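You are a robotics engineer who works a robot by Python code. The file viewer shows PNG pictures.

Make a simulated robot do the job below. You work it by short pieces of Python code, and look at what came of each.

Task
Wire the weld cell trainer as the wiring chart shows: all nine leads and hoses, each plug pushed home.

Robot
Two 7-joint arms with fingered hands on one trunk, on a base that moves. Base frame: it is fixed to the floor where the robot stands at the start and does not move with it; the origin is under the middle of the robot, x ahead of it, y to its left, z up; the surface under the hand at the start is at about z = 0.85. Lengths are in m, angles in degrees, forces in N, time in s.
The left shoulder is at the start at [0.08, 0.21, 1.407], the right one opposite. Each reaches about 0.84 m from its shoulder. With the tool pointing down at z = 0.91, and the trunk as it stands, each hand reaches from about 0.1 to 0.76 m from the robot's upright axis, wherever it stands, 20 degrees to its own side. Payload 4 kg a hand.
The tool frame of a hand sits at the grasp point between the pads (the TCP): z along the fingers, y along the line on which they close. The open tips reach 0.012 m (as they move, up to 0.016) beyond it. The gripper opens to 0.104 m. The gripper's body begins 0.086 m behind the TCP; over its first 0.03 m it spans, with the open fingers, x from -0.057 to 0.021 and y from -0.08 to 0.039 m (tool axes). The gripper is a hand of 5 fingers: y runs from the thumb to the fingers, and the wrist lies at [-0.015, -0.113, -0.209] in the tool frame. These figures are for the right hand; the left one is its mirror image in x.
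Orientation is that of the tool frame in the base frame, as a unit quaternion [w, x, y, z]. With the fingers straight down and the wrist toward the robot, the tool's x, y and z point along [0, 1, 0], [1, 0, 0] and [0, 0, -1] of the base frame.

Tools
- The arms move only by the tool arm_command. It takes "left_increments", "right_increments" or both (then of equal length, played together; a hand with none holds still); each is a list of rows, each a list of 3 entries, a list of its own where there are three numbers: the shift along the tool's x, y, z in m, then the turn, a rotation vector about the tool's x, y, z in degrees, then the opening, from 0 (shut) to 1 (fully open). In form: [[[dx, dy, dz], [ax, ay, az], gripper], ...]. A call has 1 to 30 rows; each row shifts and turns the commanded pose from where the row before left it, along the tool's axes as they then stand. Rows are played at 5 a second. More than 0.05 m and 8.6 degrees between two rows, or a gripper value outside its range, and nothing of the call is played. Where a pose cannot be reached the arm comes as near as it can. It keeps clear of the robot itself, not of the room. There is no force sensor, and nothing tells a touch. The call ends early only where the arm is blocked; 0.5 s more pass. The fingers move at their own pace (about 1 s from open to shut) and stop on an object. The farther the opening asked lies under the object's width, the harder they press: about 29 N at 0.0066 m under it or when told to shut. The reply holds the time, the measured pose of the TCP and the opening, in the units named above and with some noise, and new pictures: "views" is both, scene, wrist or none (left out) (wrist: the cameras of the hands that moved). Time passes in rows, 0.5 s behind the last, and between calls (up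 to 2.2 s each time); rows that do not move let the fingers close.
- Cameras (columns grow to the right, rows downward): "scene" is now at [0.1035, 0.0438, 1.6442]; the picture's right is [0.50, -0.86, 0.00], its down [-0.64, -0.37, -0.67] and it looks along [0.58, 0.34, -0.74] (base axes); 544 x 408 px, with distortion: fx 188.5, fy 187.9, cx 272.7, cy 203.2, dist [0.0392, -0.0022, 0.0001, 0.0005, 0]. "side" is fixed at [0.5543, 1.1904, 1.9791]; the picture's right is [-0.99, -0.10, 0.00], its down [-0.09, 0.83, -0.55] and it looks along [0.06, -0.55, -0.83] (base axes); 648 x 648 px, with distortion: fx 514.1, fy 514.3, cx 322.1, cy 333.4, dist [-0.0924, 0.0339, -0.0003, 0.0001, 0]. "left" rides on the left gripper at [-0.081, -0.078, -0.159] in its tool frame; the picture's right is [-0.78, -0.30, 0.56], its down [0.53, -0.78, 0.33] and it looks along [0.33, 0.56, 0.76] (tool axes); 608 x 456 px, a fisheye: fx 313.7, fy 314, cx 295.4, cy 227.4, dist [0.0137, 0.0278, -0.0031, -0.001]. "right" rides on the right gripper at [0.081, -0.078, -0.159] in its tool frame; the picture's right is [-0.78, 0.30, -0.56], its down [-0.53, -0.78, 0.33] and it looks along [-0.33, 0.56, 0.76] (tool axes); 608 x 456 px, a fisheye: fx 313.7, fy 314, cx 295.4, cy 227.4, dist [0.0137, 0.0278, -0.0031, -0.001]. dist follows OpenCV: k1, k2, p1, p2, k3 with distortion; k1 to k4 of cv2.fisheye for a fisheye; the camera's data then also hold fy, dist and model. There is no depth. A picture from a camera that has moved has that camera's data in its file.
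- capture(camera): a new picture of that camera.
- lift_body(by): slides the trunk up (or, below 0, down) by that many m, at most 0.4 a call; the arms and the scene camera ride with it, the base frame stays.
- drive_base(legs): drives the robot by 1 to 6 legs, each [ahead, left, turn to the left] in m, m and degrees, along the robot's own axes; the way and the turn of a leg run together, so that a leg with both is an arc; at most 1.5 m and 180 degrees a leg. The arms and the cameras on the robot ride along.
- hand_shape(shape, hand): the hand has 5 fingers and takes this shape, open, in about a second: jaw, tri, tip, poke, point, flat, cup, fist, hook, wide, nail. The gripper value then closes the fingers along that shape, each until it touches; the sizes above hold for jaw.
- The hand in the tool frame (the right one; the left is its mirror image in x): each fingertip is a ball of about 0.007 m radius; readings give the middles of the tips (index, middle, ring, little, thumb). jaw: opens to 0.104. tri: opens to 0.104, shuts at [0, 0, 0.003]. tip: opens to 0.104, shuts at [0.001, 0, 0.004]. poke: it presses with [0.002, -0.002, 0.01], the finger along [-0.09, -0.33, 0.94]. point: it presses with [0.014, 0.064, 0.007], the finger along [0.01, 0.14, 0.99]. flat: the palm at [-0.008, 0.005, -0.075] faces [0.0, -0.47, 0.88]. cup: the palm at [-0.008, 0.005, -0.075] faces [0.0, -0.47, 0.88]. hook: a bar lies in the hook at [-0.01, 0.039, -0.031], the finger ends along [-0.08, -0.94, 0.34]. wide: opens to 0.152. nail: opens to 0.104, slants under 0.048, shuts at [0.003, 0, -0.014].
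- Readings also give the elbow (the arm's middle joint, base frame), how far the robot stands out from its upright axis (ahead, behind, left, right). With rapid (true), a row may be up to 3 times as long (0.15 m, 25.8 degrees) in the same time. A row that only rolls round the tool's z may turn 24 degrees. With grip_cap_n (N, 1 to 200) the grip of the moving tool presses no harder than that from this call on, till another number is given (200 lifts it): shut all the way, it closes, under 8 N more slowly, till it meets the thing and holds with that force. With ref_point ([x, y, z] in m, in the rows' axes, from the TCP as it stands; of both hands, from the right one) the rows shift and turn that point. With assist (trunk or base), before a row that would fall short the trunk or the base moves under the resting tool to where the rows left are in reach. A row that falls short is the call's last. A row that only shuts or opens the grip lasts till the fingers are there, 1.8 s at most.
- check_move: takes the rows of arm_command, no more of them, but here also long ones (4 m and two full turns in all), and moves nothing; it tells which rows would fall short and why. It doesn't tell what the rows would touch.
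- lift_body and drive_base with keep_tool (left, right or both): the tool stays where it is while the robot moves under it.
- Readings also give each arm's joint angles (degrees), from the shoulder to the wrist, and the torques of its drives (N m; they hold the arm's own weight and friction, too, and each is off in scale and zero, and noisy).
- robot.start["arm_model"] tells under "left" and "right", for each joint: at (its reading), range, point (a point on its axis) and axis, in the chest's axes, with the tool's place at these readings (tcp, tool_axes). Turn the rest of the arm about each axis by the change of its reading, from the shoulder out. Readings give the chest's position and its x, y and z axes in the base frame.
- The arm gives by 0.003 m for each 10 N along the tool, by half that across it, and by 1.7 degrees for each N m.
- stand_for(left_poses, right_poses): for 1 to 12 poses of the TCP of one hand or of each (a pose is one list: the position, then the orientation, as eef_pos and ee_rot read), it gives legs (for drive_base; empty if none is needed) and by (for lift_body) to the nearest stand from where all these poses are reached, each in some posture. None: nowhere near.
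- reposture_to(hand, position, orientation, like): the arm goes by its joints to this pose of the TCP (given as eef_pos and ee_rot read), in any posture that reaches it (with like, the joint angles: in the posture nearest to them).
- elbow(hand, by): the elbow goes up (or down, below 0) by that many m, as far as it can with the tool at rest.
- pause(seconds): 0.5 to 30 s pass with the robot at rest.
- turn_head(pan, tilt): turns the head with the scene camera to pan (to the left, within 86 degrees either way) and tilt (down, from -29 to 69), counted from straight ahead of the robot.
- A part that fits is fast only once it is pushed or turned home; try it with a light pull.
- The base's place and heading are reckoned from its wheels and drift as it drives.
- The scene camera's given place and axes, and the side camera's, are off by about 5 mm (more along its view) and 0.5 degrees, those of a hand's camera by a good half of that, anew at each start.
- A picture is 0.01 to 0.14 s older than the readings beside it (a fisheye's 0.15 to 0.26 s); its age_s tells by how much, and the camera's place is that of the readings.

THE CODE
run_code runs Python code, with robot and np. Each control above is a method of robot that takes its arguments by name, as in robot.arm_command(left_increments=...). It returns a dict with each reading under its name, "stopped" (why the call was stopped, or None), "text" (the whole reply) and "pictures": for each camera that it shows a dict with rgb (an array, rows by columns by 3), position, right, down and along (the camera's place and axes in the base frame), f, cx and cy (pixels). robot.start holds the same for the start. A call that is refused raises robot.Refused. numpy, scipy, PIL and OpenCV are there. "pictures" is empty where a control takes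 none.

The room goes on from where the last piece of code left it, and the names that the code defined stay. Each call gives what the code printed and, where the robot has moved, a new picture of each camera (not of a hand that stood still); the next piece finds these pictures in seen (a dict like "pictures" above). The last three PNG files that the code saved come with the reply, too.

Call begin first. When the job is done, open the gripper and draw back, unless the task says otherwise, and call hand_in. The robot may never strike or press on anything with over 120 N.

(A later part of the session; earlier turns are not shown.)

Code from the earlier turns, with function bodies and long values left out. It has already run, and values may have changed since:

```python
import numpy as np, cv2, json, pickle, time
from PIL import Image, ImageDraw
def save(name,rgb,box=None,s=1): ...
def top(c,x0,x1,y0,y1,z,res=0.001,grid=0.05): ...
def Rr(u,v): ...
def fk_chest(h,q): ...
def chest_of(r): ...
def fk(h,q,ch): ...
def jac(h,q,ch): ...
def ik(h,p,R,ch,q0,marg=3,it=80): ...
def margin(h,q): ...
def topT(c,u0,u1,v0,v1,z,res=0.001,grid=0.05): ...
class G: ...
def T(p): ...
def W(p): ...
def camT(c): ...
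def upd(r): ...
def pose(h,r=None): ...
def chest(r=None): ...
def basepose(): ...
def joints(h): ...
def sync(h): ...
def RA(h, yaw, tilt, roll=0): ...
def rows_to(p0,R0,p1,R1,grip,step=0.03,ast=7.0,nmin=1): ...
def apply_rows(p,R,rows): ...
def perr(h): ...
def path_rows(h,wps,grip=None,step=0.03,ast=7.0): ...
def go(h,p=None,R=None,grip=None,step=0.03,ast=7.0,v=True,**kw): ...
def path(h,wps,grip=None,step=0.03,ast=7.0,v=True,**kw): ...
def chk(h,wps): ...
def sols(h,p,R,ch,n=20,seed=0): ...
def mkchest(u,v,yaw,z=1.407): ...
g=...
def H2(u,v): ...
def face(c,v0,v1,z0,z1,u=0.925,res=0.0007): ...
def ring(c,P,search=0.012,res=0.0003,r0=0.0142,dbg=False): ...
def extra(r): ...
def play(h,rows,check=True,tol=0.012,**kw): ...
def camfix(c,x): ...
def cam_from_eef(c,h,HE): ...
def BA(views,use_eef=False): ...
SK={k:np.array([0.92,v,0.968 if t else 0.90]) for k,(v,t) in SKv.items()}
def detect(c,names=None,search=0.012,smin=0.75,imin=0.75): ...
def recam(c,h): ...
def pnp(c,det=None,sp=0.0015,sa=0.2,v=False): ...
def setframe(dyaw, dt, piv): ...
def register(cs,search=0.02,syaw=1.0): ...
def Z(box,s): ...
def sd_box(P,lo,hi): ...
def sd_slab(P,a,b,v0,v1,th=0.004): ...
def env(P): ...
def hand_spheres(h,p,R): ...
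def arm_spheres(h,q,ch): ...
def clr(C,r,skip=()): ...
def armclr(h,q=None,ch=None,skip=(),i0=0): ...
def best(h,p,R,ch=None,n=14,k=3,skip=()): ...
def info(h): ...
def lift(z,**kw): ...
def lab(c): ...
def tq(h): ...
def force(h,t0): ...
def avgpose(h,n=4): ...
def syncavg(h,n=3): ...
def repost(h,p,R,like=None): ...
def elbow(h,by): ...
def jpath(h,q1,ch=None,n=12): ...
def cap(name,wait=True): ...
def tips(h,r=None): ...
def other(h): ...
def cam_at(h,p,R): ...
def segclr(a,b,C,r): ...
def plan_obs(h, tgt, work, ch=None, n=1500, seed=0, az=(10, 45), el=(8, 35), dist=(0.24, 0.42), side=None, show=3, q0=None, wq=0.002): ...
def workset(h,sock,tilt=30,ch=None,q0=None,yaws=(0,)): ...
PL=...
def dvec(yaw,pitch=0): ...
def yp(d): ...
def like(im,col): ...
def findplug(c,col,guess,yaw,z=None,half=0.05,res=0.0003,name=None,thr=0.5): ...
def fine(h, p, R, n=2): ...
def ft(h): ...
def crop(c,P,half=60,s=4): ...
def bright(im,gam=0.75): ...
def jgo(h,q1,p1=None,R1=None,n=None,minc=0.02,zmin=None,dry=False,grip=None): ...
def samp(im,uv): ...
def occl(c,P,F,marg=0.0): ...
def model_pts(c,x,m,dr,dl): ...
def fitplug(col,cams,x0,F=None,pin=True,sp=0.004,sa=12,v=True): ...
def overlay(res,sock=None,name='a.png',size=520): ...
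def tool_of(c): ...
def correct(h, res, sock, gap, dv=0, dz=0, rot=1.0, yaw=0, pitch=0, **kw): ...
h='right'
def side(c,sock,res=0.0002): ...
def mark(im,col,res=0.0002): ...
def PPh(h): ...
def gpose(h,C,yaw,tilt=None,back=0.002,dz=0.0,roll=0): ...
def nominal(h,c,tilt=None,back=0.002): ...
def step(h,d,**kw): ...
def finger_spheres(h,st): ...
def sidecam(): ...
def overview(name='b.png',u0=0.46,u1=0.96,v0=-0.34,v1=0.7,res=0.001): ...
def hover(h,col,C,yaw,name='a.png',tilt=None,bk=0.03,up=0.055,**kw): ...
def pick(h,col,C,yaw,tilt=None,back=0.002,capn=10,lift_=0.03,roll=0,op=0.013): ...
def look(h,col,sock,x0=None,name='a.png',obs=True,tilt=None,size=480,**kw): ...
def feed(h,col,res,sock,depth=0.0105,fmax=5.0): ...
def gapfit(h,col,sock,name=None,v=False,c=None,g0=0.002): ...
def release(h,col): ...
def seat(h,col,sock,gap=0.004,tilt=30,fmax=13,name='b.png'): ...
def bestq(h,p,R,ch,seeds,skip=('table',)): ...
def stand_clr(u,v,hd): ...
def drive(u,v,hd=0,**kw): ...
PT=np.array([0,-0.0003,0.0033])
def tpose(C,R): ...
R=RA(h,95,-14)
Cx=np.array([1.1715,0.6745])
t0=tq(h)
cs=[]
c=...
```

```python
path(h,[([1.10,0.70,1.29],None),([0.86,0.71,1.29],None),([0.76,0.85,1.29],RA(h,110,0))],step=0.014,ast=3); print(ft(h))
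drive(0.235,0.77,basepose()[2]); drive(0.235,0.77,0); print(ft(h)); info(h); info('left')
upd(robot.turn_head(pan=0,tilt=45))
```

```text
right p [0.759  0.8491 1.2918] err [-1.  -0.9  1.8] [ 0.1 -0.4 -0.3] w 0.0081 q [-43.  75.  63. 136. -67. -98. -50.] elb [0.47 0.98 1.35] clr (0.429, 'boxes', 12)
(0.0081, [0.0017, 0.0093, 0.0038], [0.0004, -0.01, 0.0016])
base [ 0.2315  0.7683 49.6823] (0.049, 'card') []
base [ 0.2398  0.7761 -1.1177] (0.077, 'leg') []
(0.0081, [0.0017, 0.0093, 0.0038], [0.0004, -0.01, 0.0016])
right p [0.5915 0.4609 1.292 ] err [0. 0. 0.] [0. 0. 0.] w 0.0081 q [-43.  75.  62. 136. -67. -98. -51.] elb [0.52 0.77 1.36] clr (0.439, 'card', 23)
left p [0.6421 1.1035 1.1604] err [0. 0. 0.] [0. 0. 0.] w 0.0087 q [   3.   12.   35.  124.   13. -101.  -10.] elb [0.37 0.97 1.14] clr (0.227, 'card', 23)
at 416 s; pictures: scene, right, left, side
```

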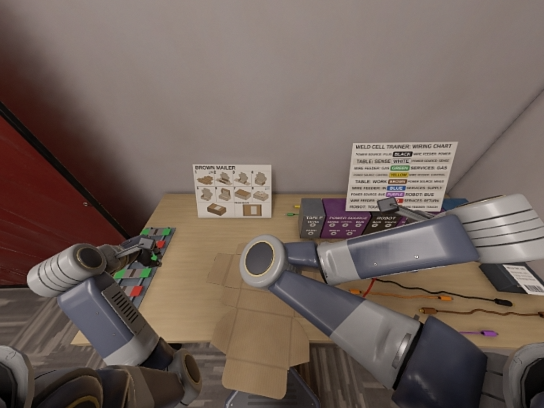

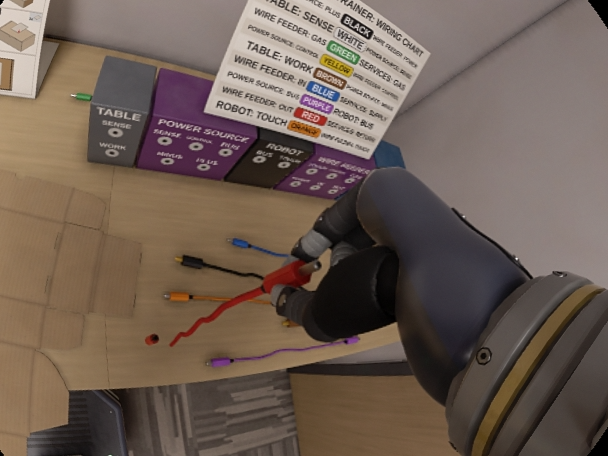

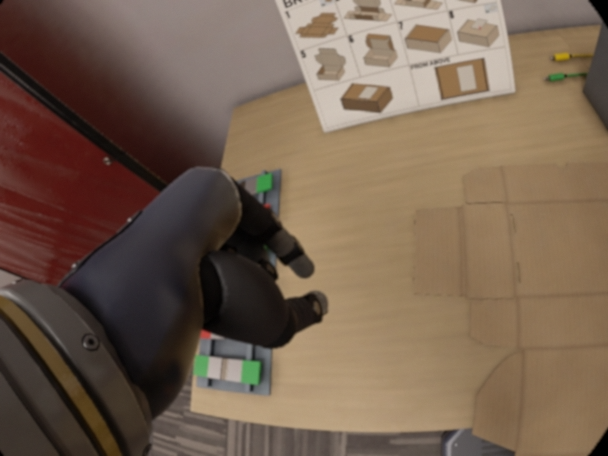

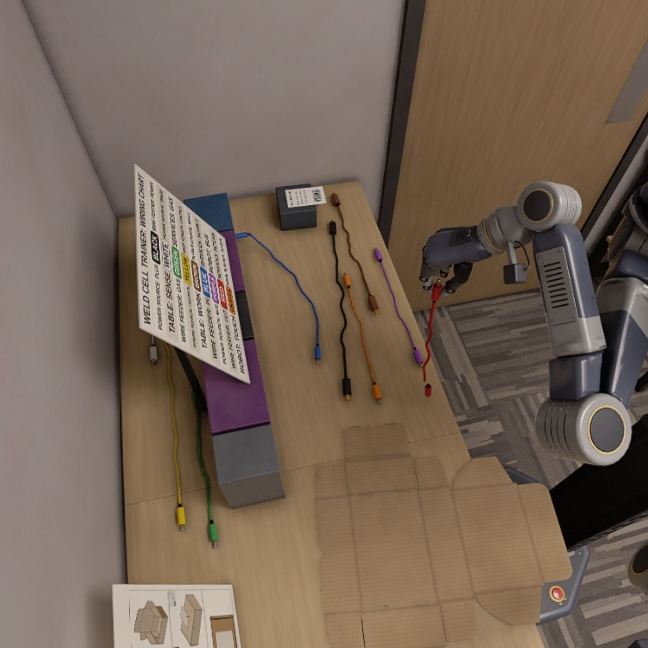

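```python
register([cap(h)],search=0.03); register([cap(h)]); print(basepose())
go(h,[0.70,0.48,1.28],RA(h,60,5),step=0.015,ast=3)
drive(0.245,0.45,0); register([cap(h)],search=0.03); register([cap(h)]); print(basepose()); info(h)
go(h,[0.855,0.11,1.27],RA(h,45,15),step=0.012,ast=3); elbow(h,-0.1); print(ft(h))
```

```text
register n [7] shift mm [12.9 20.4  0.8] yaw 1.02 rms 6.73
register n [6] shift mm [1.9 0.3 0.2] yaw 0.45 rms 0.06
[0.2412 0.7793 0.3575]
right p [0.7021 0.4801 1.279 ] err [ 2.1  0.1 -1. ] [-0.4  0.   0.1] w 0.0082 q [-41.  75.  69. 118. -58. -89. -35.] elb [0.52 0.77 1.36] clr (0.395, 'post', 12)
base [0.246  0.4443 1.0575] (0.047, 'leg') []
register n [10] shift mm [-2.9 -1.  -1. ] yaw -0.27 rms 0.1
register n [9] shift mm [ 0.  -0.4 -0.4] yaw -0.01 rms 0.07
[0.2439 0.4462 0.7871]
right p [0.7066 0.152  1.2789] err [-0.1  1.2  1.8] [ 0.  -0.1 -0. ] w 0.0082 q [-41.  75.  69. 118. -58. -89. -36.] elb [0.52 0.44 1.35] clr (0.382, 'post2', 12)
right p [0.8551 0.1108 1.2703] err [0.1 0.8 0.3] [-0.  -0.1  0. ] w 0.0082 q [-27.  79.  72.  87. -58. -72.  -6.] elb [0.58 0.39 1.38] clr (0.252, 'post2', 12)
right p [0.8545 0.1106 1.2705] err [-0.5  0.6  0.5] [-0.  -0.1  0. ] w 0.0082 q [-15.  61.  45.  87. -38. -88.   8.] elb [0.57 0.32 1.28] clr (0.252, 'post2', 12)
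(0.0082, [0.0017, 0.0093, 0.0038], [0.0004, -0.01, 0.0016])
at 433 s; pictures: scene, right, left, side
```

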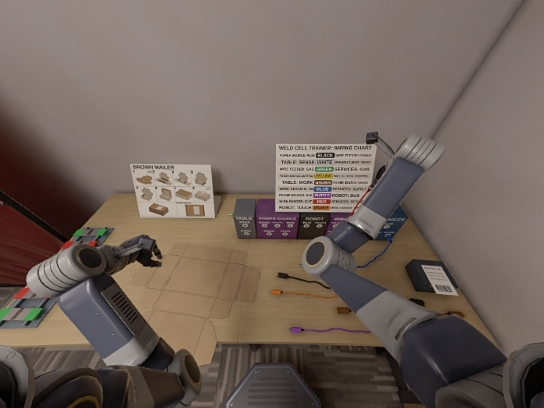

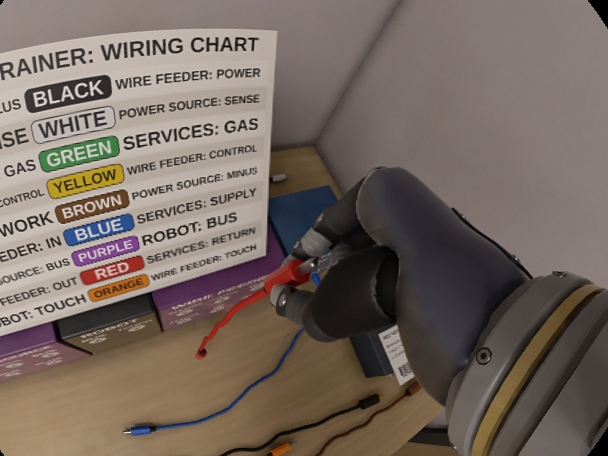

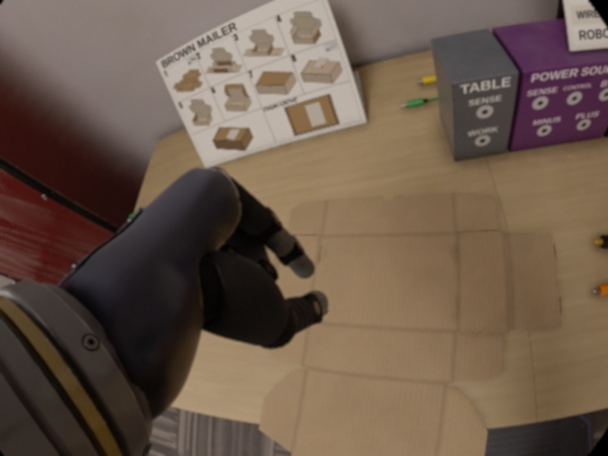

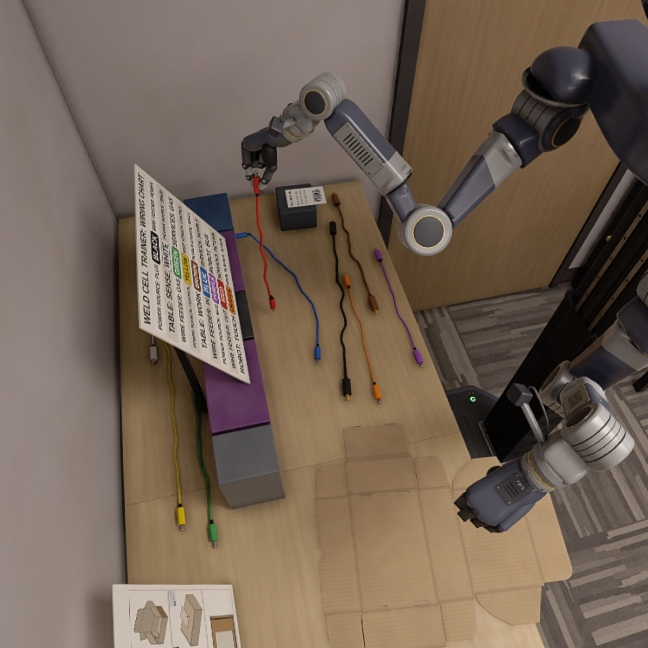

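```python
go(h,[0.882,0.105,1.255],step=0.006,v=False); robot.pause(seconds=2)
path(h,[([0.882,0.105,1.232],None),([0.83,0.105,1.205],None),([0.79,0.11,1.17],None)],step=0.008); elbow(h,-0.08)
s=sidecam(); save('a.png',s['rgb'],(200,150,400,350),3)
path(h,[([0.80,0.20,1.11],RA(h,60,15)),([0.82,0.32,1.0],RA(h,80,15))],step=0.012,ast=3); elbow(h,-0.05)
```

```text
right p [0.7895 0.1102 1.1706] err [-0.5  0.2  0.6] [-0.  -0.3  0. ] w 0.0082 q [-22.  40.  54. 101. -25. -83.   8.] elb [0.49 0.32 1.2 ] clr (0.279, 'chart', 12)
right p [0.7898 0.1096 1.1702] err [-0.2 -0.4  0.2] [-0.  -0.1  0. ] w 0.0083 q [  6.  29.  14. 100. -11. -89.  26.] elb [0.46 0.23 1.17] clr (0.257, 'table', 23)
right p [0.8187 0.3217 1.0004] err [-1.3  1.7  0.4] [ 0.1 -0.   0.1] w 0.0084 q [ -8.  18.   4.  78.   2. -56.  19.] elb [0.4  0.25 1.15] clr (0.14, 'boxes', 12)
right p [0.8185 0.3213 1.0005] err [-1.5  1.3  0.5] [ 0.1  0.  -0.1] w 0.0084 q [ -8.  18.   4.  78.   2. -56.  19.] elb [0.4  0.25 1.15] clr (0.14, 'boxes', 12)
at 451 s; pictures: scene, right, side, a.png
```

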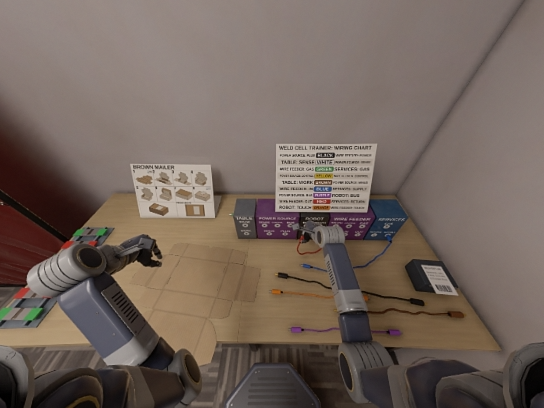

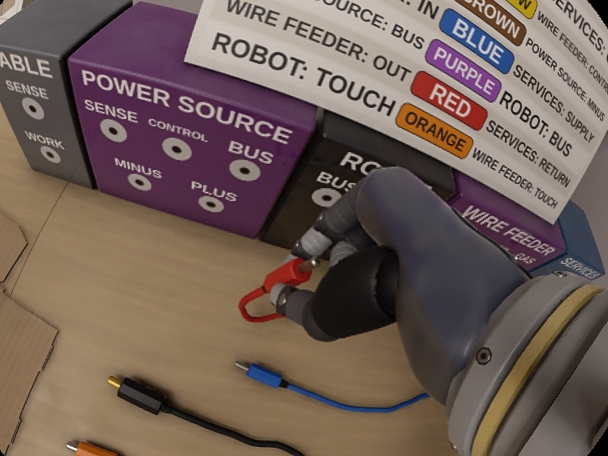

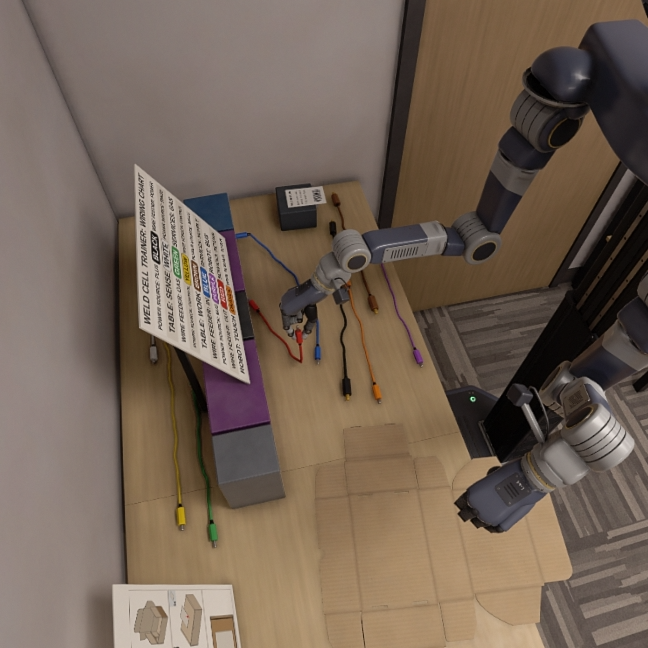

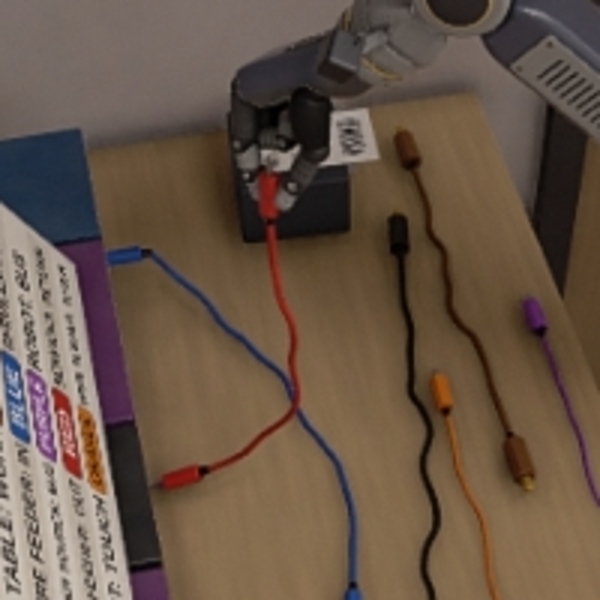

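```python
R=RA(h,90,10)
path(h,[([0.76,0.42,0.97],R),([0.775,0.50,0.93],R),([0.81,0.545,0.895],R)],step=0.01,ast=3)
c=cap(h); save('a.png',bright(c['rgb']),(180,170,400,380),3); print(ft(h)); overview('b.png',0.6,0.96,-0.2,0.7)
```

```text
right p [0.8115 0.5481 0.8958] err [1.5 3.1 0.8] [-0.1  0.4  0.1] w 0.0083 q [-32.  37.  -7.  33. -20. -36.  55.] elb [0.46 0.32 1.19] clr (0.12, 'boxes', 12)
(0.0083, [0.0007, 0.0098, 0.0041], [0.0013, -0.009, 0.0017])
at 459 s; pictures: scene, right, side, a.png, b.png
```

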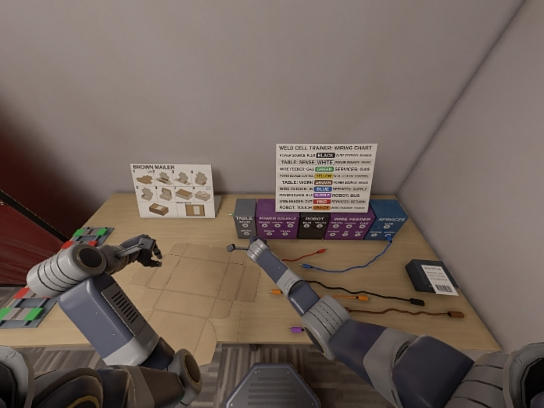

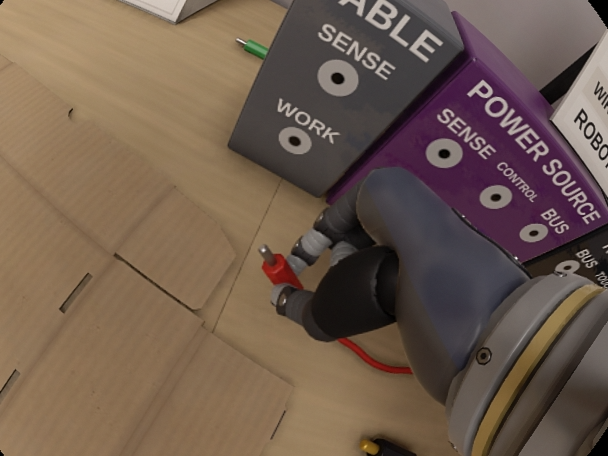

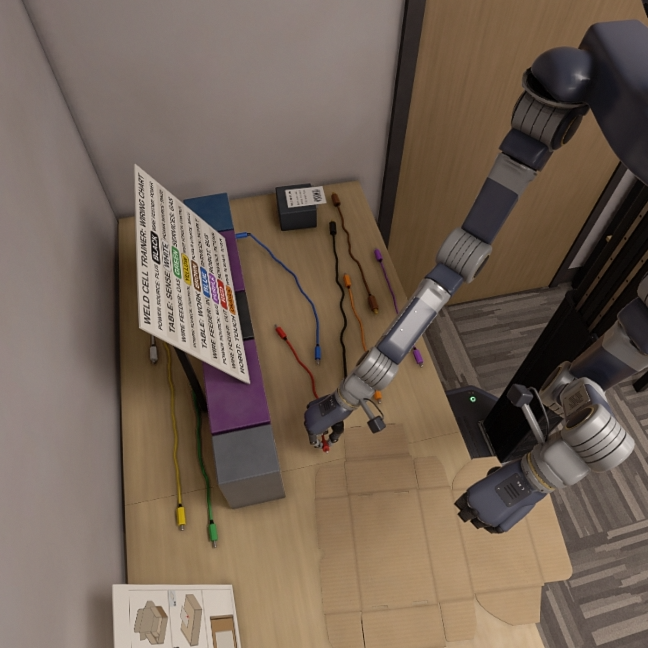

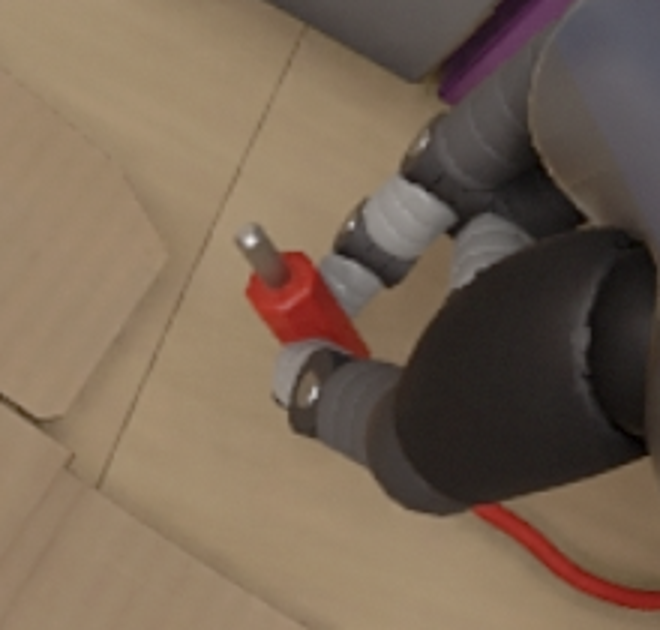

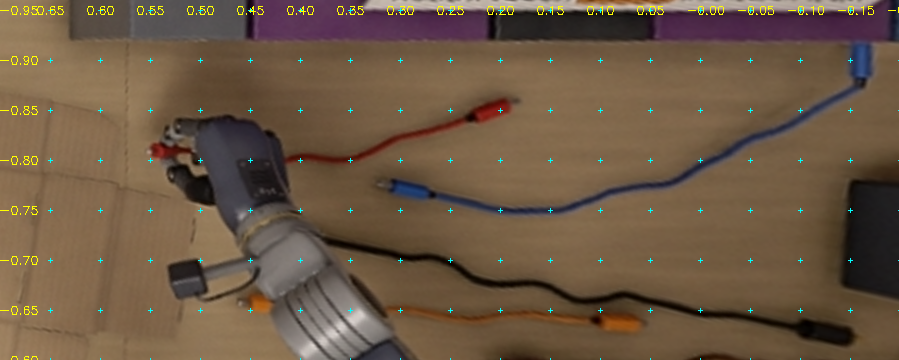

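```python
path(h,[([0.815,0.565,0.88],R),([0.815,0.572,0.869],R)],step=0.006); go(h,grip=0.3,v=False); step(h,[0,-0.005,0.06])
go(h,[0.79,0.27,0.96],RA(h,90,0))
c=pnp(cap(h),v=True); fp=findplug(c,'red',[0.842,0.235],-72,name='a.png'); overview('b.png',0.6,0.96,-0.2,0.7)
```

```text
right p [0.8158 0.5748 0.8713] err [0.8 2.8 2.3] [-0.1  0.3  0.1] w 0.0083 q [-36.  48.  -9.   9. -28. -26.  70.] elb [0.49 0.36 1.22] clr (0.104, 'table', 12)
right p [0.7899 0.2719 0.9611] err [-0.1  1.9  1.1] [ 0.2 -0.1  0.1] w 0.0297 q [ -2.  14.  -0.  78.  -2. -54.   4.] elb [0.37 0.24 1.15] clr (0.147, 'boxes', 12)
pnp n 6 rms 0.064 dp mm [ 0.9 -0.2 -0.4] da [ 0.03 -0.03 -0.01]
red at [0.8398 0.2184 0.8574] yaw -76.1 len 38.9 wid 16.8
at 468 s; pictures: scene, right, side, a.png, b.png
```

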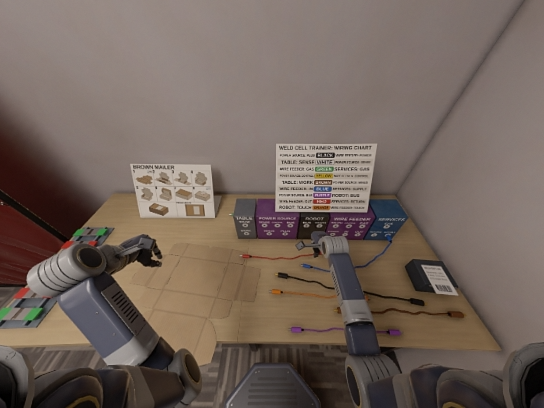

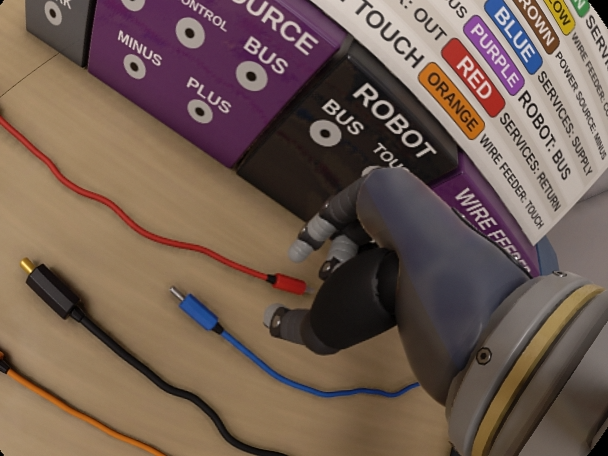

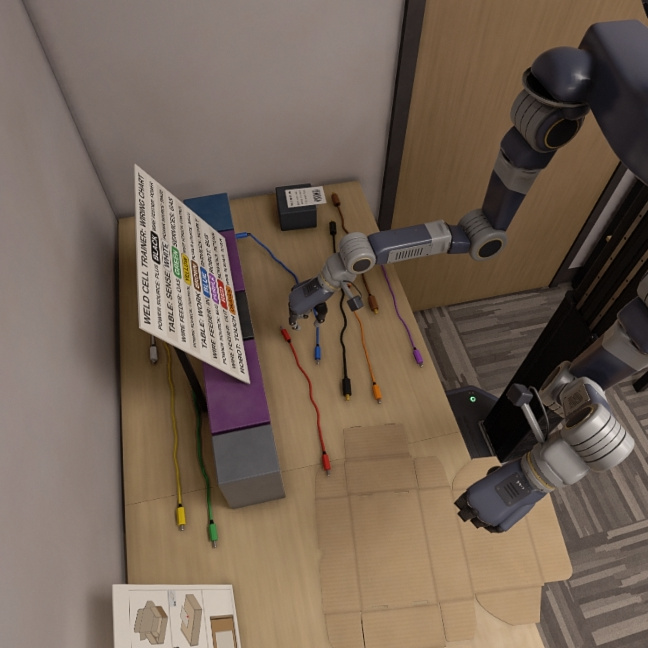

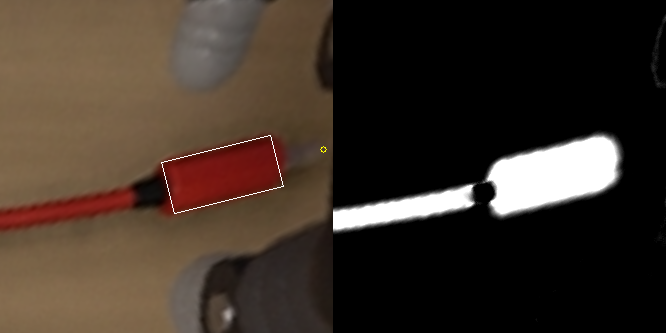

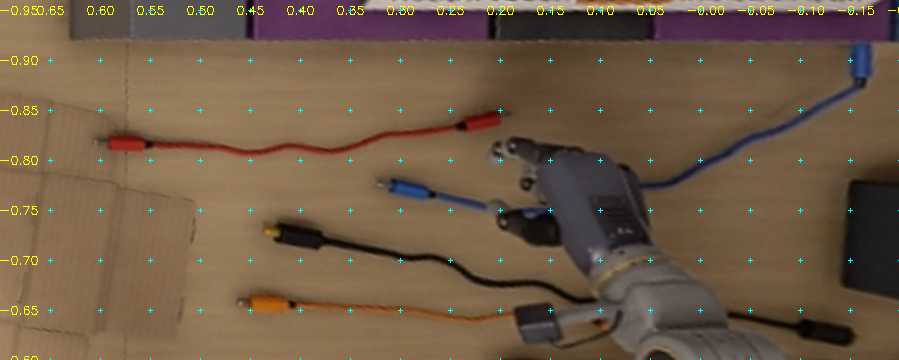

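```python
lib18=r'''
PT=np.array([0,-0.0003,0.0033])
def tpose(C,R): return np.asarray(C,float)-R@PT,R
def reg(*hs):
    hs=hs or ('right',)
    cs=[cap(x) for x in hs]; register(cs,search=0.03); register([recam(c,c['h']) for c in cs]); print('base',basepose())
def tpick(h,col,C,R,capn=12,z0=0.858,up=0.03,op=0.014):
    Cx=np.array(C[:2]); zt=max(z0,0.8502+PL[col]['r']*0.87-0.001)
    go(h,grip=(2*PL[col]['r']+op)/0.104,v=False)
    fine(h,*tpose([*Cx,zt+0.028],R)); go(h,*tpose([*Cx,zt+0.010],R),step=0.006,v=False); go(h,*tpose([*Cx,zt+0.007],R),v=False); t0=tq(h)
    for dz in [0.0045,0.003,0.0015,0,-0.001]:
        go(h,*tpose([*Cx,zt+dz],R),v=False,check=False); F=force(h,t0)
        if F[2]<-3.2: break
    print('dz',dz,F.round(1),tips(h)[[0,4],2])
    go(h,grip=0.0,grip_cap_n=capn,v=False); upd(robot.pause(seconds=0.5)); print('held',ft(h))
    if up: step(h,[0,0,up],step=0.008); print('lifted',ft(h))
def tlay(h,col,C,R,up=0.05):
    z=0.8502+PL[col]['r']*0.87+0.004
    go(h,*tpose([C[0],C[1],z+0.012],R),step=0.01,ast=4,v=False); go(h,*tpose([C[0],C[1],z],R),step=0.004); print('lay',ft(h))
    go(h,grip=(2*PL[col]['r']+0.012)/0.104,v=False); step(h,[0,0,up],step=0.015)
'''
open('lib18.py','w').write(lib18); exec(lib18)
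go(h,[0.76,0.30,1.08],RA(h,80,5))
drive(0.26,0.25,0); lift(1.34); reg('right','left')
R=RA(h,100,-10); go(h,*tpose([0.82,0.245,0.93],R)); c=pnp(cap(h),v=True); fp=findplug(c,'red',[0.84,0.218],-76)
tpick(h,'red',fp[0],R,up=0.022)
path(h,[tpose([0.82,0.15,0.882],RA(h,140,-14)),tpose([0.83,0.10,0.88],RA(h,185,-16))],step=0.01,ast=4)
tlay(h,'red',[0.845,0.095],RA(h,192,-16))
overview('b.png',0.6,0.96,-0.2,0.7)
```

```text
right p [0.7599 0.3026 1.0817] err [-0.1  2.6  1.7] [0.1 0.  0.1] w 0.0297 q [ -7.  15.  -2. 101.  -8. -79.  20.] elb [0.38 0.24 1.14] clr (0.235, 'boxes', 12)
base [0.2582 0.2495 0.7871] (0.048, 'leg') []
chest [0.2607 0.247  1.3407] []
register n [8, 9] shift mm [-1.   1.7  1.3] yaw -0.16 rms 0.51
register n [8, 9] shift mm [-0.1  0.   0.1] yaw -0.0 rms 0.51
base [0.2572 0.2532 0.62  ]
right p [0.8183 0.2447 0.9314] err [-1.9 -1.  -1.8] [-0.3  0.   0.1] w 0.0297 q [-21.  28. -13.  72. -17. -69.  22.] elb [0.46 0.08 1.07] clr (0.115, 'boxes', 12)
pnp n 3 rms 0.012 dp mm [ 0.9 -0.5 -1.8] da [ 0.12 -0.01 -0.12]
red at [0.8392 0.2183 0.8574] yaw -76.0 len 39.1 wid 16.7
dz 0.003 [ 1.5 -0.2 -4. ] [0.8602 0.8602]
held (0.008, [0.001, 0.0125, 0.0038], [0.0008, -0.0135, 0.0031])
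lifted (0.0084, [0.001, 0.0125, 0.0038], [0.0008, -0.0135, 0.0031])
right p [0.8285 0.0969 0.8814] err [-0.5 -3.3 -1.7] [ 0.6  0.3 -0.3] w 0.0079 q [  15.   36.  -14.   52.   48.  -80. -109.] elb [ 0.49 -0.    1.09] clr (0.067, 'boxes', 12)
right p [0.8434 0.0937 0.8652] err [-0.7 -1.4  1.1] [ 0.4  0.  -0.1] w 0.0095 q [  14.   43.  -14.   36.   51.  -79. -120.] elb [ 0.52 -0.01  1.11] clr (0.034, 'boxes', 14)
lay (0.0095, [0.0008, 0.0102, 0.0039], [-0.0009, -0.0125, 0.003])
at 495 s; pictures: scene, right, left, side, b.png
```

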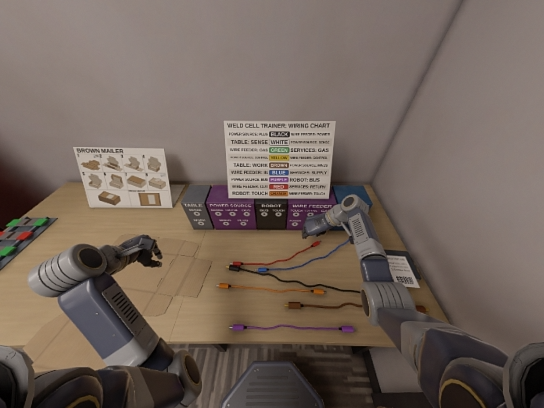

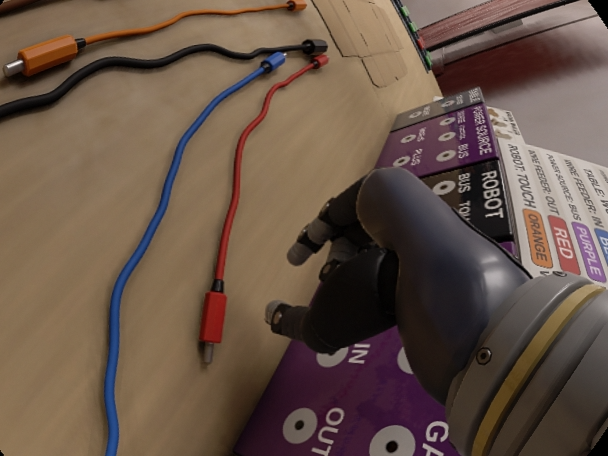

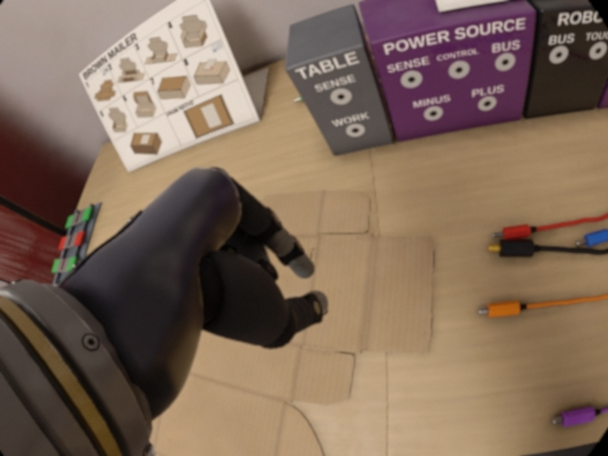

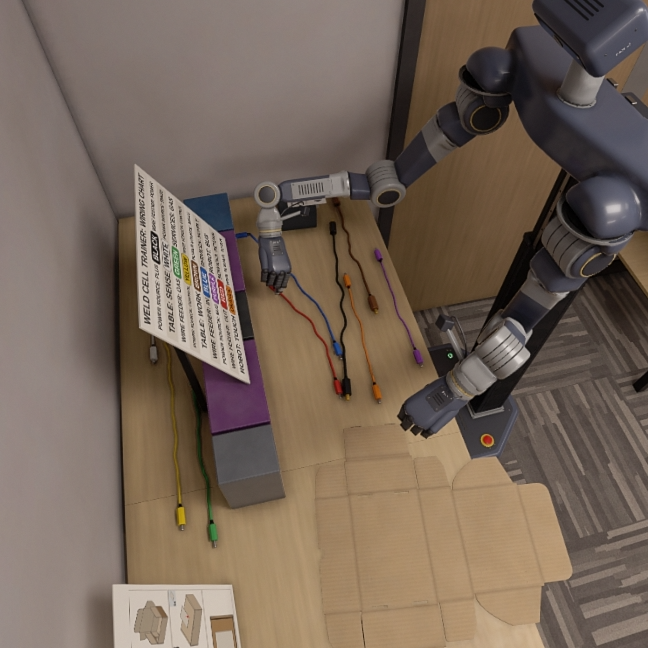

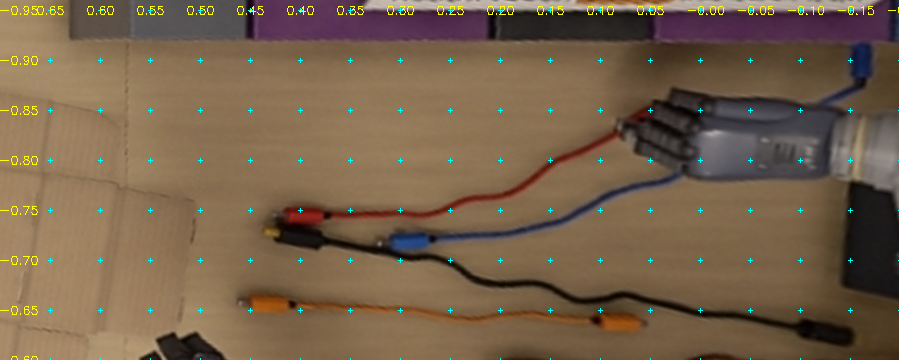

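```python
go(h,[0.80,0.08,0.97],RA(h,120,0)); go(h,[0.78,0.07,0.97],RA(h,60,10))
def branch(h,p,R,ch,n=24):
    s=sols(h,p,R,ch,n); o={}
    for m,q,e in s:
        k='flip' if q[5]>0 else ('norm+' if q[6]>0 else 'norm-')
        c=armclr(h,q,ch,('table',),14)
        if k not in o and c[0]>0.01: o[k]=(round(m),q.round(0).tolist(),e.round(2).tolist())
    return o
for st in [(0.26,0.25,0,1.34),(0.26,0.45,0,1.3),(0.26,0.65,0,1.28),(0.26,0.45,-25,1.3)]:
    ch=mkchest(*st); print(st)
    for C,yaw in [([0.75,0.05,0.859],-60),([0.70,0.05,0.859],-90),([0.625,-0.12,0.859],-100)]:
        print('  ',C,yaw,branch(h,*gpose(h,C,yaw),ch))
```

```text
right p [0.7972 0.0781 0.968 ] err [-2.8 -1.9 -2. ] [ 0.4  0.1 -0.2] w 0.0267 q [ 12.  22.  -7.  88.  23. -78. -32.] elb [0.43 0.02 1.06] clr (0.128, 'boxes', 12)
right p [0.7787 0.0673 0.9683] err [-1.3 -2.7 -1.7] [ 0.6 -0.1 -0.1] w 0.0267 q [ -1.  12.  -6. 100. -14. -76.  40.] elb [0.38 0.04 1.05] clr (0.157, 'table', 23)
(0.26, 0.25, 0, 1.34)
   [0.75, 0.05, 0.859] -60 {'flip': (24, [-33.0, 60.0, 103.0, 26.0, 60.0, 86.0, -10.0], [0.55, 0.2, 1.19]), 'norm-': (7, [-6.0, 66.0, -131.0, 26.0, 101.0, -90.0, -165.0], [0.62, 0.05, 1.23]), 'norm+': (3, [-31.0, 50.0, 60.0, 26.0, -78.0, -96.0, 169.0], [0.52, 0.17, 1.14])}
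   [0.7, 0.05, 0.859] -90 {'flip': (23, [-26.0, 63.0, 118.0, 27.0, 58.0, 92.0, 10.0], [0.57, 0.17, 1.21]), 'norm-': (14, [3.0, 59.0, -100.0, 26.0, 85.0, -101.0, -145.0], [0.6, 0.0, 1.19])}
   [0.625, -0.12, 0.859] -100 {'flip': (33, [-18.0, 60.0, 112.0, 52.0, 67.0, 82.0, -12.0], [0.58, 0.14, 1.2]), 'norm-': (11, [34.0, 71.0, -136.0, 52.0, 107.0, -85.0, -144.0], [0.57, -0.13, 1.26]), 'norm+': (6, [-20.0, 53.0, 97.0, 52.0, -97.0, -90.0, 166.0], [0.56, 0.14, 1.16])}
(0.26, 0.45, 0, 1.3)
   [0.75, 0.05, 0.859] -60 {'flip': (40, [-19.0, 64.0, 107.0, 46.0, 52.0, 70.0, -35.0], [0.59, 0.34, 1.18]), 'norm+': (32, [-20.0, 53.0, 80.0, 46.0, -99.0, -80.0, 140.0], [0.56, 0.34, 1.12])}
   [0.7, 0.05, 0.859] -90 {'flip': (31, [-9.0, 67.0, 113.0, 39.0, 52.0, 84.0, -14.0], [0.61, 0.3, 1.19]), 'norm+': (10, [-11.0, 58.0, 87.0, 39.0, -102.0, -92.0, 162.0], [0.58, 0.3, 1.14]), 'norm-': (3, [24.0, 76.0, -144.0, 39.0, 115.0, -88.0, -161.0], [0.6, 0.11, 1.24])}
   [0.625, -0.12, 0.859] -100 {'flip': (28, [18.0, 64.0, 100.0, 30.0, 57.0, 83.0, -22.0], [0.6, 0.17, 1.17]), 'norm+': (16, [18.0, 58.0, 79.0, 30.0, -102.0, -88.0, 156.0], [0.58, 0.18, 1.14])}
(0.26, 0.65, 0, 1.28)
   [0.75, 0.05, 0.859] -60 {'flip': (19, [26.0, 55.0, 14.0, 21.0, 125.0, 81.0, -44.0], [0.55, 0.34, 1.09]), 'norm+': (19, [28.0, 54.0, 4.0, 21.0, -46.0, -82.0, 137.0], [0.54, 0.33, 1.09])}
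   [0.7, 0.05, 0.859] -90 {}
   [0.625, -0.12, 0.859] -100 {}
(0.26, 0.45, -25, 1.3)
   [0.75, 0.05, 0.859] -60 {}
   [0.7, 0.05, 0.859] -90 {}
   [0.625, -0.12, 0.859] -100 {}
at 500 s; pictures: scene, right, side
```

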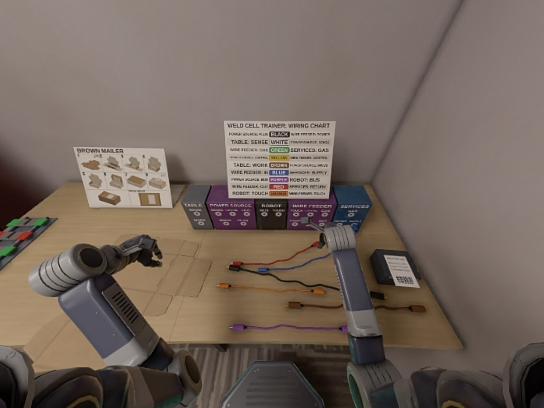

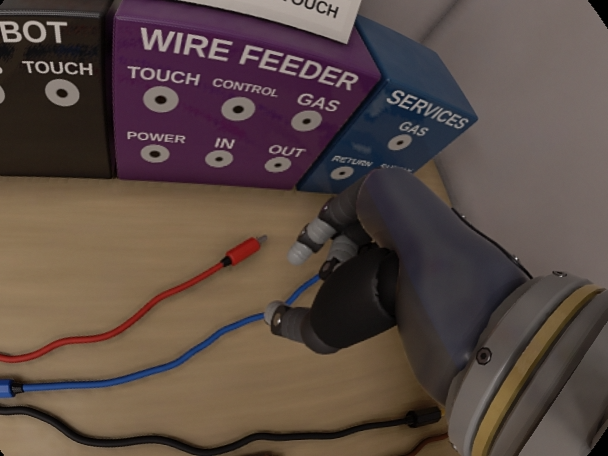

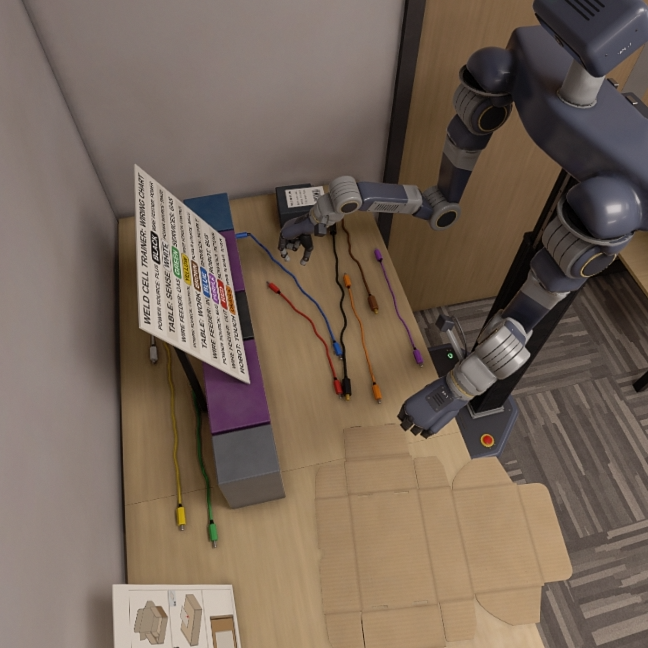

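```python
c=pnp(cap(h),v=True); fp=findplug(c,'red',[0.842,0.065],-52)
R=RA(h,118,-14); print(bestq(h,*tpose([*fp[0][:2],0.858],R),chest(),[joints(h)]))
go(h,*tpose([*fp[0][:2],0.92],R),v=False)
tpick(h,'red',fp[0],R,up=0.012)
R=RA(h,135,-14); tlay(h,'red',[0.792,0.135],R)
go(h,[0.76,0.12,0.97],RA(h,60,10)); upd(robot.hand_shape(shape='nail',hand=h)); g.grip[h]=1.0; go(h,grip=0.28,v=False)
c=pnp(cap(h),v=True); fp=findplug(c,'red',[0.79,0.13],-65); save('a.png',top(c,0.64,0.92,-0.05,0.52,0.858,0.0006))
```

```text
pnp n 9 rms 0.045 dp mm [ 1.1 -0.8 -1.7] da [-0.02 -0.01  0.07]
red at [0.8422 0.0582 0.8574] yaw -59.5 len 38.2 wid 15.4
((0.04, 'boxes', 8), array([  8.9895,  20.5462, -11.6098,  68.6956,  10.345 , -50.0818, -32.6001]))
dz 0.0015 [ 2.  -1.2 -5.9] [0.8584 0.8599]
held (0.0098, [0.0011, 0.0126, 0.0043], [-0.0001, -0.0117, 0.0032])
lifted (0.0093, [0.0011, 0.0126, 0.0043], [0.0001, -0.0125, 0.0027])
right p [0.7911 0.1372 0.8645] err [-0.6  1.4  0.4] [0.2 0.2 0.1] w 0.0077 q [  6.  13. -15.  78.  18. -54. -45.] elb [0.39 0.03 1.05] clr (0.101, 'table', 12)
lay (0.0077, [0.0015, 0.0132, 0.0051], [-0.0002, -0.0129, 0.0028])
right p [0.761  0.1214 0.9704] err [1.  1.4 0.4] [ 0.3 -0.1 -0. ] w 0.0273 q [ -7.  11. -11. 101. -19. -80.  50.] elb [0.38 0.04 1.04] clr (0.158, 'table', 23)
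pnp n 9 rms 0.047 dp mm [ 1.1 -2.1 -1.4] da [ 0.08 -0.01  0.03]
red at [0.7913 0.1288 0.8574] yaw -65.1 len 37.2 wid 15.3
at 523 s; pictures: scene, right, side, a.png
```

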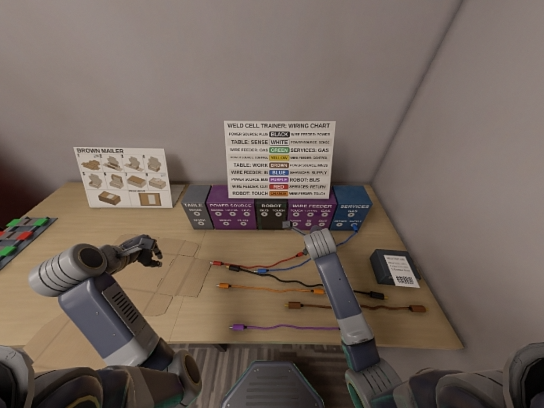

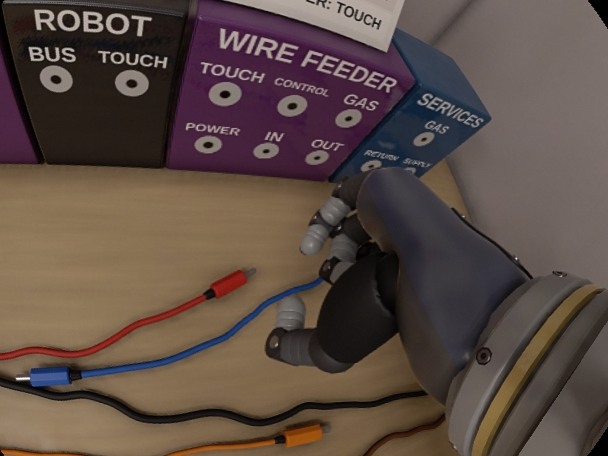

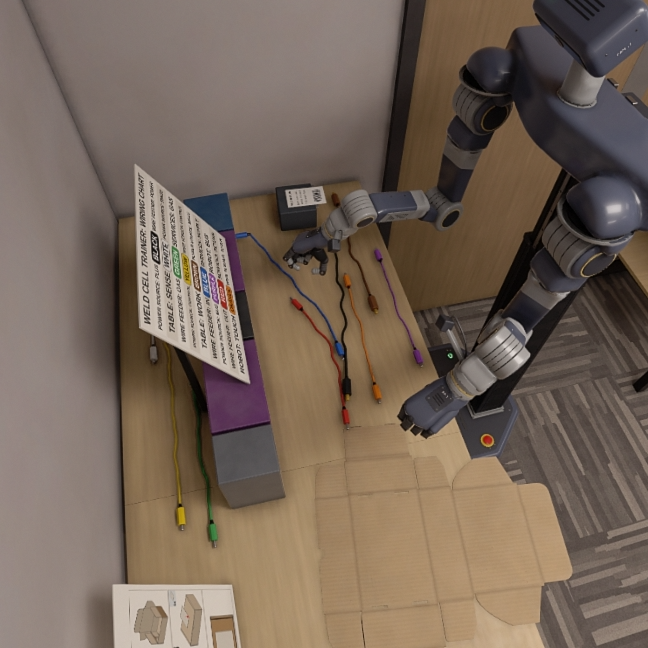

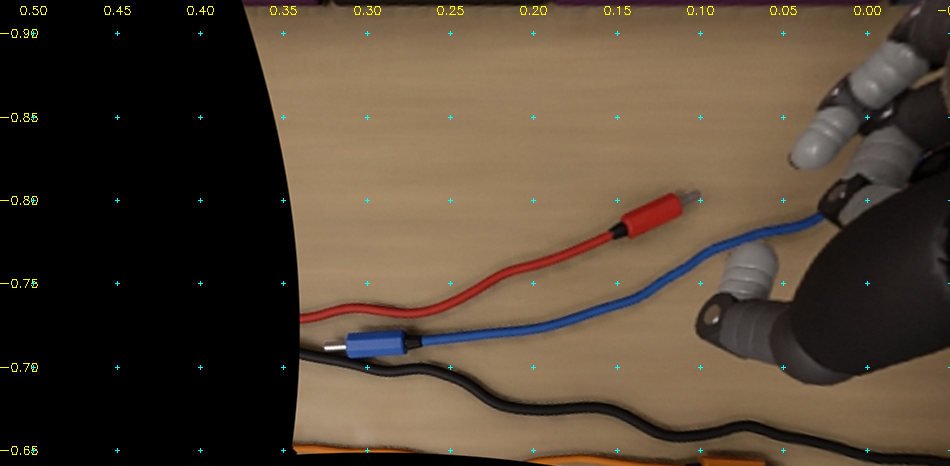

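```python
Cr,yr=fp
for st in [(0.265,0.42,0,1.30),(0.265,0.50,0,1.28),(0.255,0.45,20,1.30),(0.255,0.53,20,1.30),(0.255,0.58,35,1.30)]:
    ch=mkchest(*st); print(st,stand_clr(*st[:3]))
    print('   pick',branch(h,*gpose(h,Cr,yr),ch,16).get('norm+'))
    print('   ins ',branch(h,*gpose(h,SK['S.return']-[0.02,0,0],0),ch,16).get('norm+'))
```

```text
(0.265, 0.42, 0, 1.3) (0.03, 'leg')
   pick None
   ins  None
(0.265, 0.5, 0, 1.28) (0.027, 'leg')
   pick None
   ins  None
(0.255, 0.45, 20, 1.3) (0.052, 'leg')
   pick None
   ins  None
(0.255, 0.53, 20, 1.3) (0.031, 'leg')
   pick None
   ins  None
(0.255, 0.58, 35, 1.3) (0.03, 'leg')
   pick None
   ins  None
at 523 s; pictures: none, as the robot has not moved
```

```python
def branch(h,p,R,ch,n=24):
    s=sols(h,p,R,ch,n); o={}
    for m,q,e in s:
        k='flip' if q[5]>0 else ('norm+' if q[6]>0 else 'norm-')
        c=armclr(h,q,ch,(),17)
        if k not in o and c[0]>0.01: o[k]=(round(m),q.round(0).tolist(),e.round(2).tolist())
    return o
for t in [22,26]: print(t,clr(*hand_spheres(h,*gpose(h,Cr+[0,0,.002],yr,t)),('table',)))
for st in [(0.265,0.42,0,1.30),(0.265,0.50,0,1.28),(0.255,0.45,20,1.30),(0.255,0.53,20,1.30),(0.255,0.58,35,1.30)]:
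    ch=mkchest(*st); print(st,stand_clr(*st[:3]))
    print('   pick',branch(h,*gpose(h,Cr,yr),ch,16).get('norm+'))
    print('   ins ',branch(h,*gpose(h,SK['S.return']-[0.02,0,0],0),ch,16).get('norm+'))
```

```text
22 (-0.002, 'boxes', 14)
26 (0.003, 'boxes', 14)
(0.265, 0.42, 0, 1.3) (0.03, 'leg')
   pick (6, [-11.0, 52.0, 22.0, 23.0, -50.0, -102.0, 166.0], [0.56, 0.26, 1.1])
   ins  (43, [42.0, 57.0, -76.0, 45.0, 14.0, -64.0, 116.0], [0.52, 0.03, 1.13])
(0.265, 0.5, 0, 1.28) (0.027, 'leg')
   pick (16, [-13.0, 67.0, 106.0, 30.0, -132.0, -82.0, 156.0], [0.61, 0.37, 1.17])
   ins  (34, [41.0, 56.0, -51.0, 36.0, 3.0, -58.0, 98.0], [0.51, 0.12, 1.1])
(0.255, 0.45, 20, 1.3) (0.052, 'leg')
   pick (24, [-6.0, 62.0, 103.0, 50.0, -118.0, -76.0, 148.0], [0.63, 0.41, 1.16])
   ins  (53, [17.0, 60.0, 89.0, 55.0, -75.0, -32.0, 48.0], [0.66, 0.31, 1.15])
(0.255, 0.53, 20, 1.3) (0.031, 'leg')
   pick (30, [5.0, 60.0, 97.0, 46.0, -117.0, -72.0, 142.0], [0.65, 0.44, 1.15])
   ins  (37, [49.0, 48.0, 20.0, 39.0, -35.0, -46.0, 65.0], [0.59, 0.26, 1.08])
(0.255, 0.58, 35, 1.3) (0.03, 'leg')
   pick (39, [33.0, 47.0, 68.0, 49.0, -88.0, -76.0, 129.0], [0.65, 0.48, 1.09])
   ins  (19, [75.0, 59.0, 39.0, 21.0, -46.0, -35.0, 52.0], [0.64, 0.3, 1.13])
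at 523 s; pictures: none, as the robot has not moved
```

```python
go(h,[0.72,-0.06,1.02],RA(h,0,24))
drive(0.245,0.50,20); lift(1.30); reg(); info(h); info('left')
p,R=gpose(h,[Cr[0],Cr[1],0.858],-57,24,0.035,0.07)
s=branch(h,p,R,chest()); print(s)
r=chk(h,[gpose(h,[0.74,0.17,0.97],-25,24),(p,R),gpose(h,Cr,-57,24)])
```

```text
right p [ 0.7196 -0.0603  1.0188] err [-0.4 -0.3 -1.2] [ 0.2  0.  -0. ] w 0.0295 q [ -1.   9.  -1. 110. -38. -96.  89.] elb [0.37 0.04 1.04] clr (0.163, 'table', 23)
base [ 0.2427  0.4969 20.52  ] (0.044, 'leg') []
chest [0.248  0.5008 1.3021] []
register n [10] shift mm [-0.5 -9.4 -0.4] yaw -0.53 rms 0.06
register n [10] shift mm [-0.  0. -0.] yaw -0.0 rms 0.05
base [ 0.2445  0.4938 19.9893]
right p [0.786  0.3558 0.9769] err [ 0.3  0.1 -0.5] [-0.  0.  0.] w 0.0295 q [ -1.   9.  -1. 110. -38. -95.  89.] elb [0.42 0.33 1.  ] clr (0.102, 'table', 23)
left p [0.508  0.9476 1.0193] err [-0.3  0.1 -0.2] [0. 0. 0.] w 0.0087 q [   3.   12.   35.  124.   13. -100.  -10.] elb [0.3  0.73 1.01] clr (0.093, 'card', 23)
{'flip': (39, [-15.0, 71.0, 108.0, 71.0, 56.0, 65.0, -47.0], [0.62, 0.5, 1.21]), 'norm+': (37, [-17.0, 57.0, 89.0, 71.0, -102.0, -78.0, 127.0], [0.58, 0.49, 1.14]), 'norm-': (3, [45.0, 92.0, -144.0, 71.0, 97.0, -81.0, -163.0], [0.66, 0.18, 1.33])}
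every row is in reach
right fingertips at the last pose, as now bent (base frame): [[0.69, 0.381, 0.857], [0.686, 0.415, 0.882], [0.673, 0.429, 0.884], [0.664, 0.437, 0.885], [0.716, 0.417, 0.858]]
at 530 s; pictures: scene, right, left, side
```

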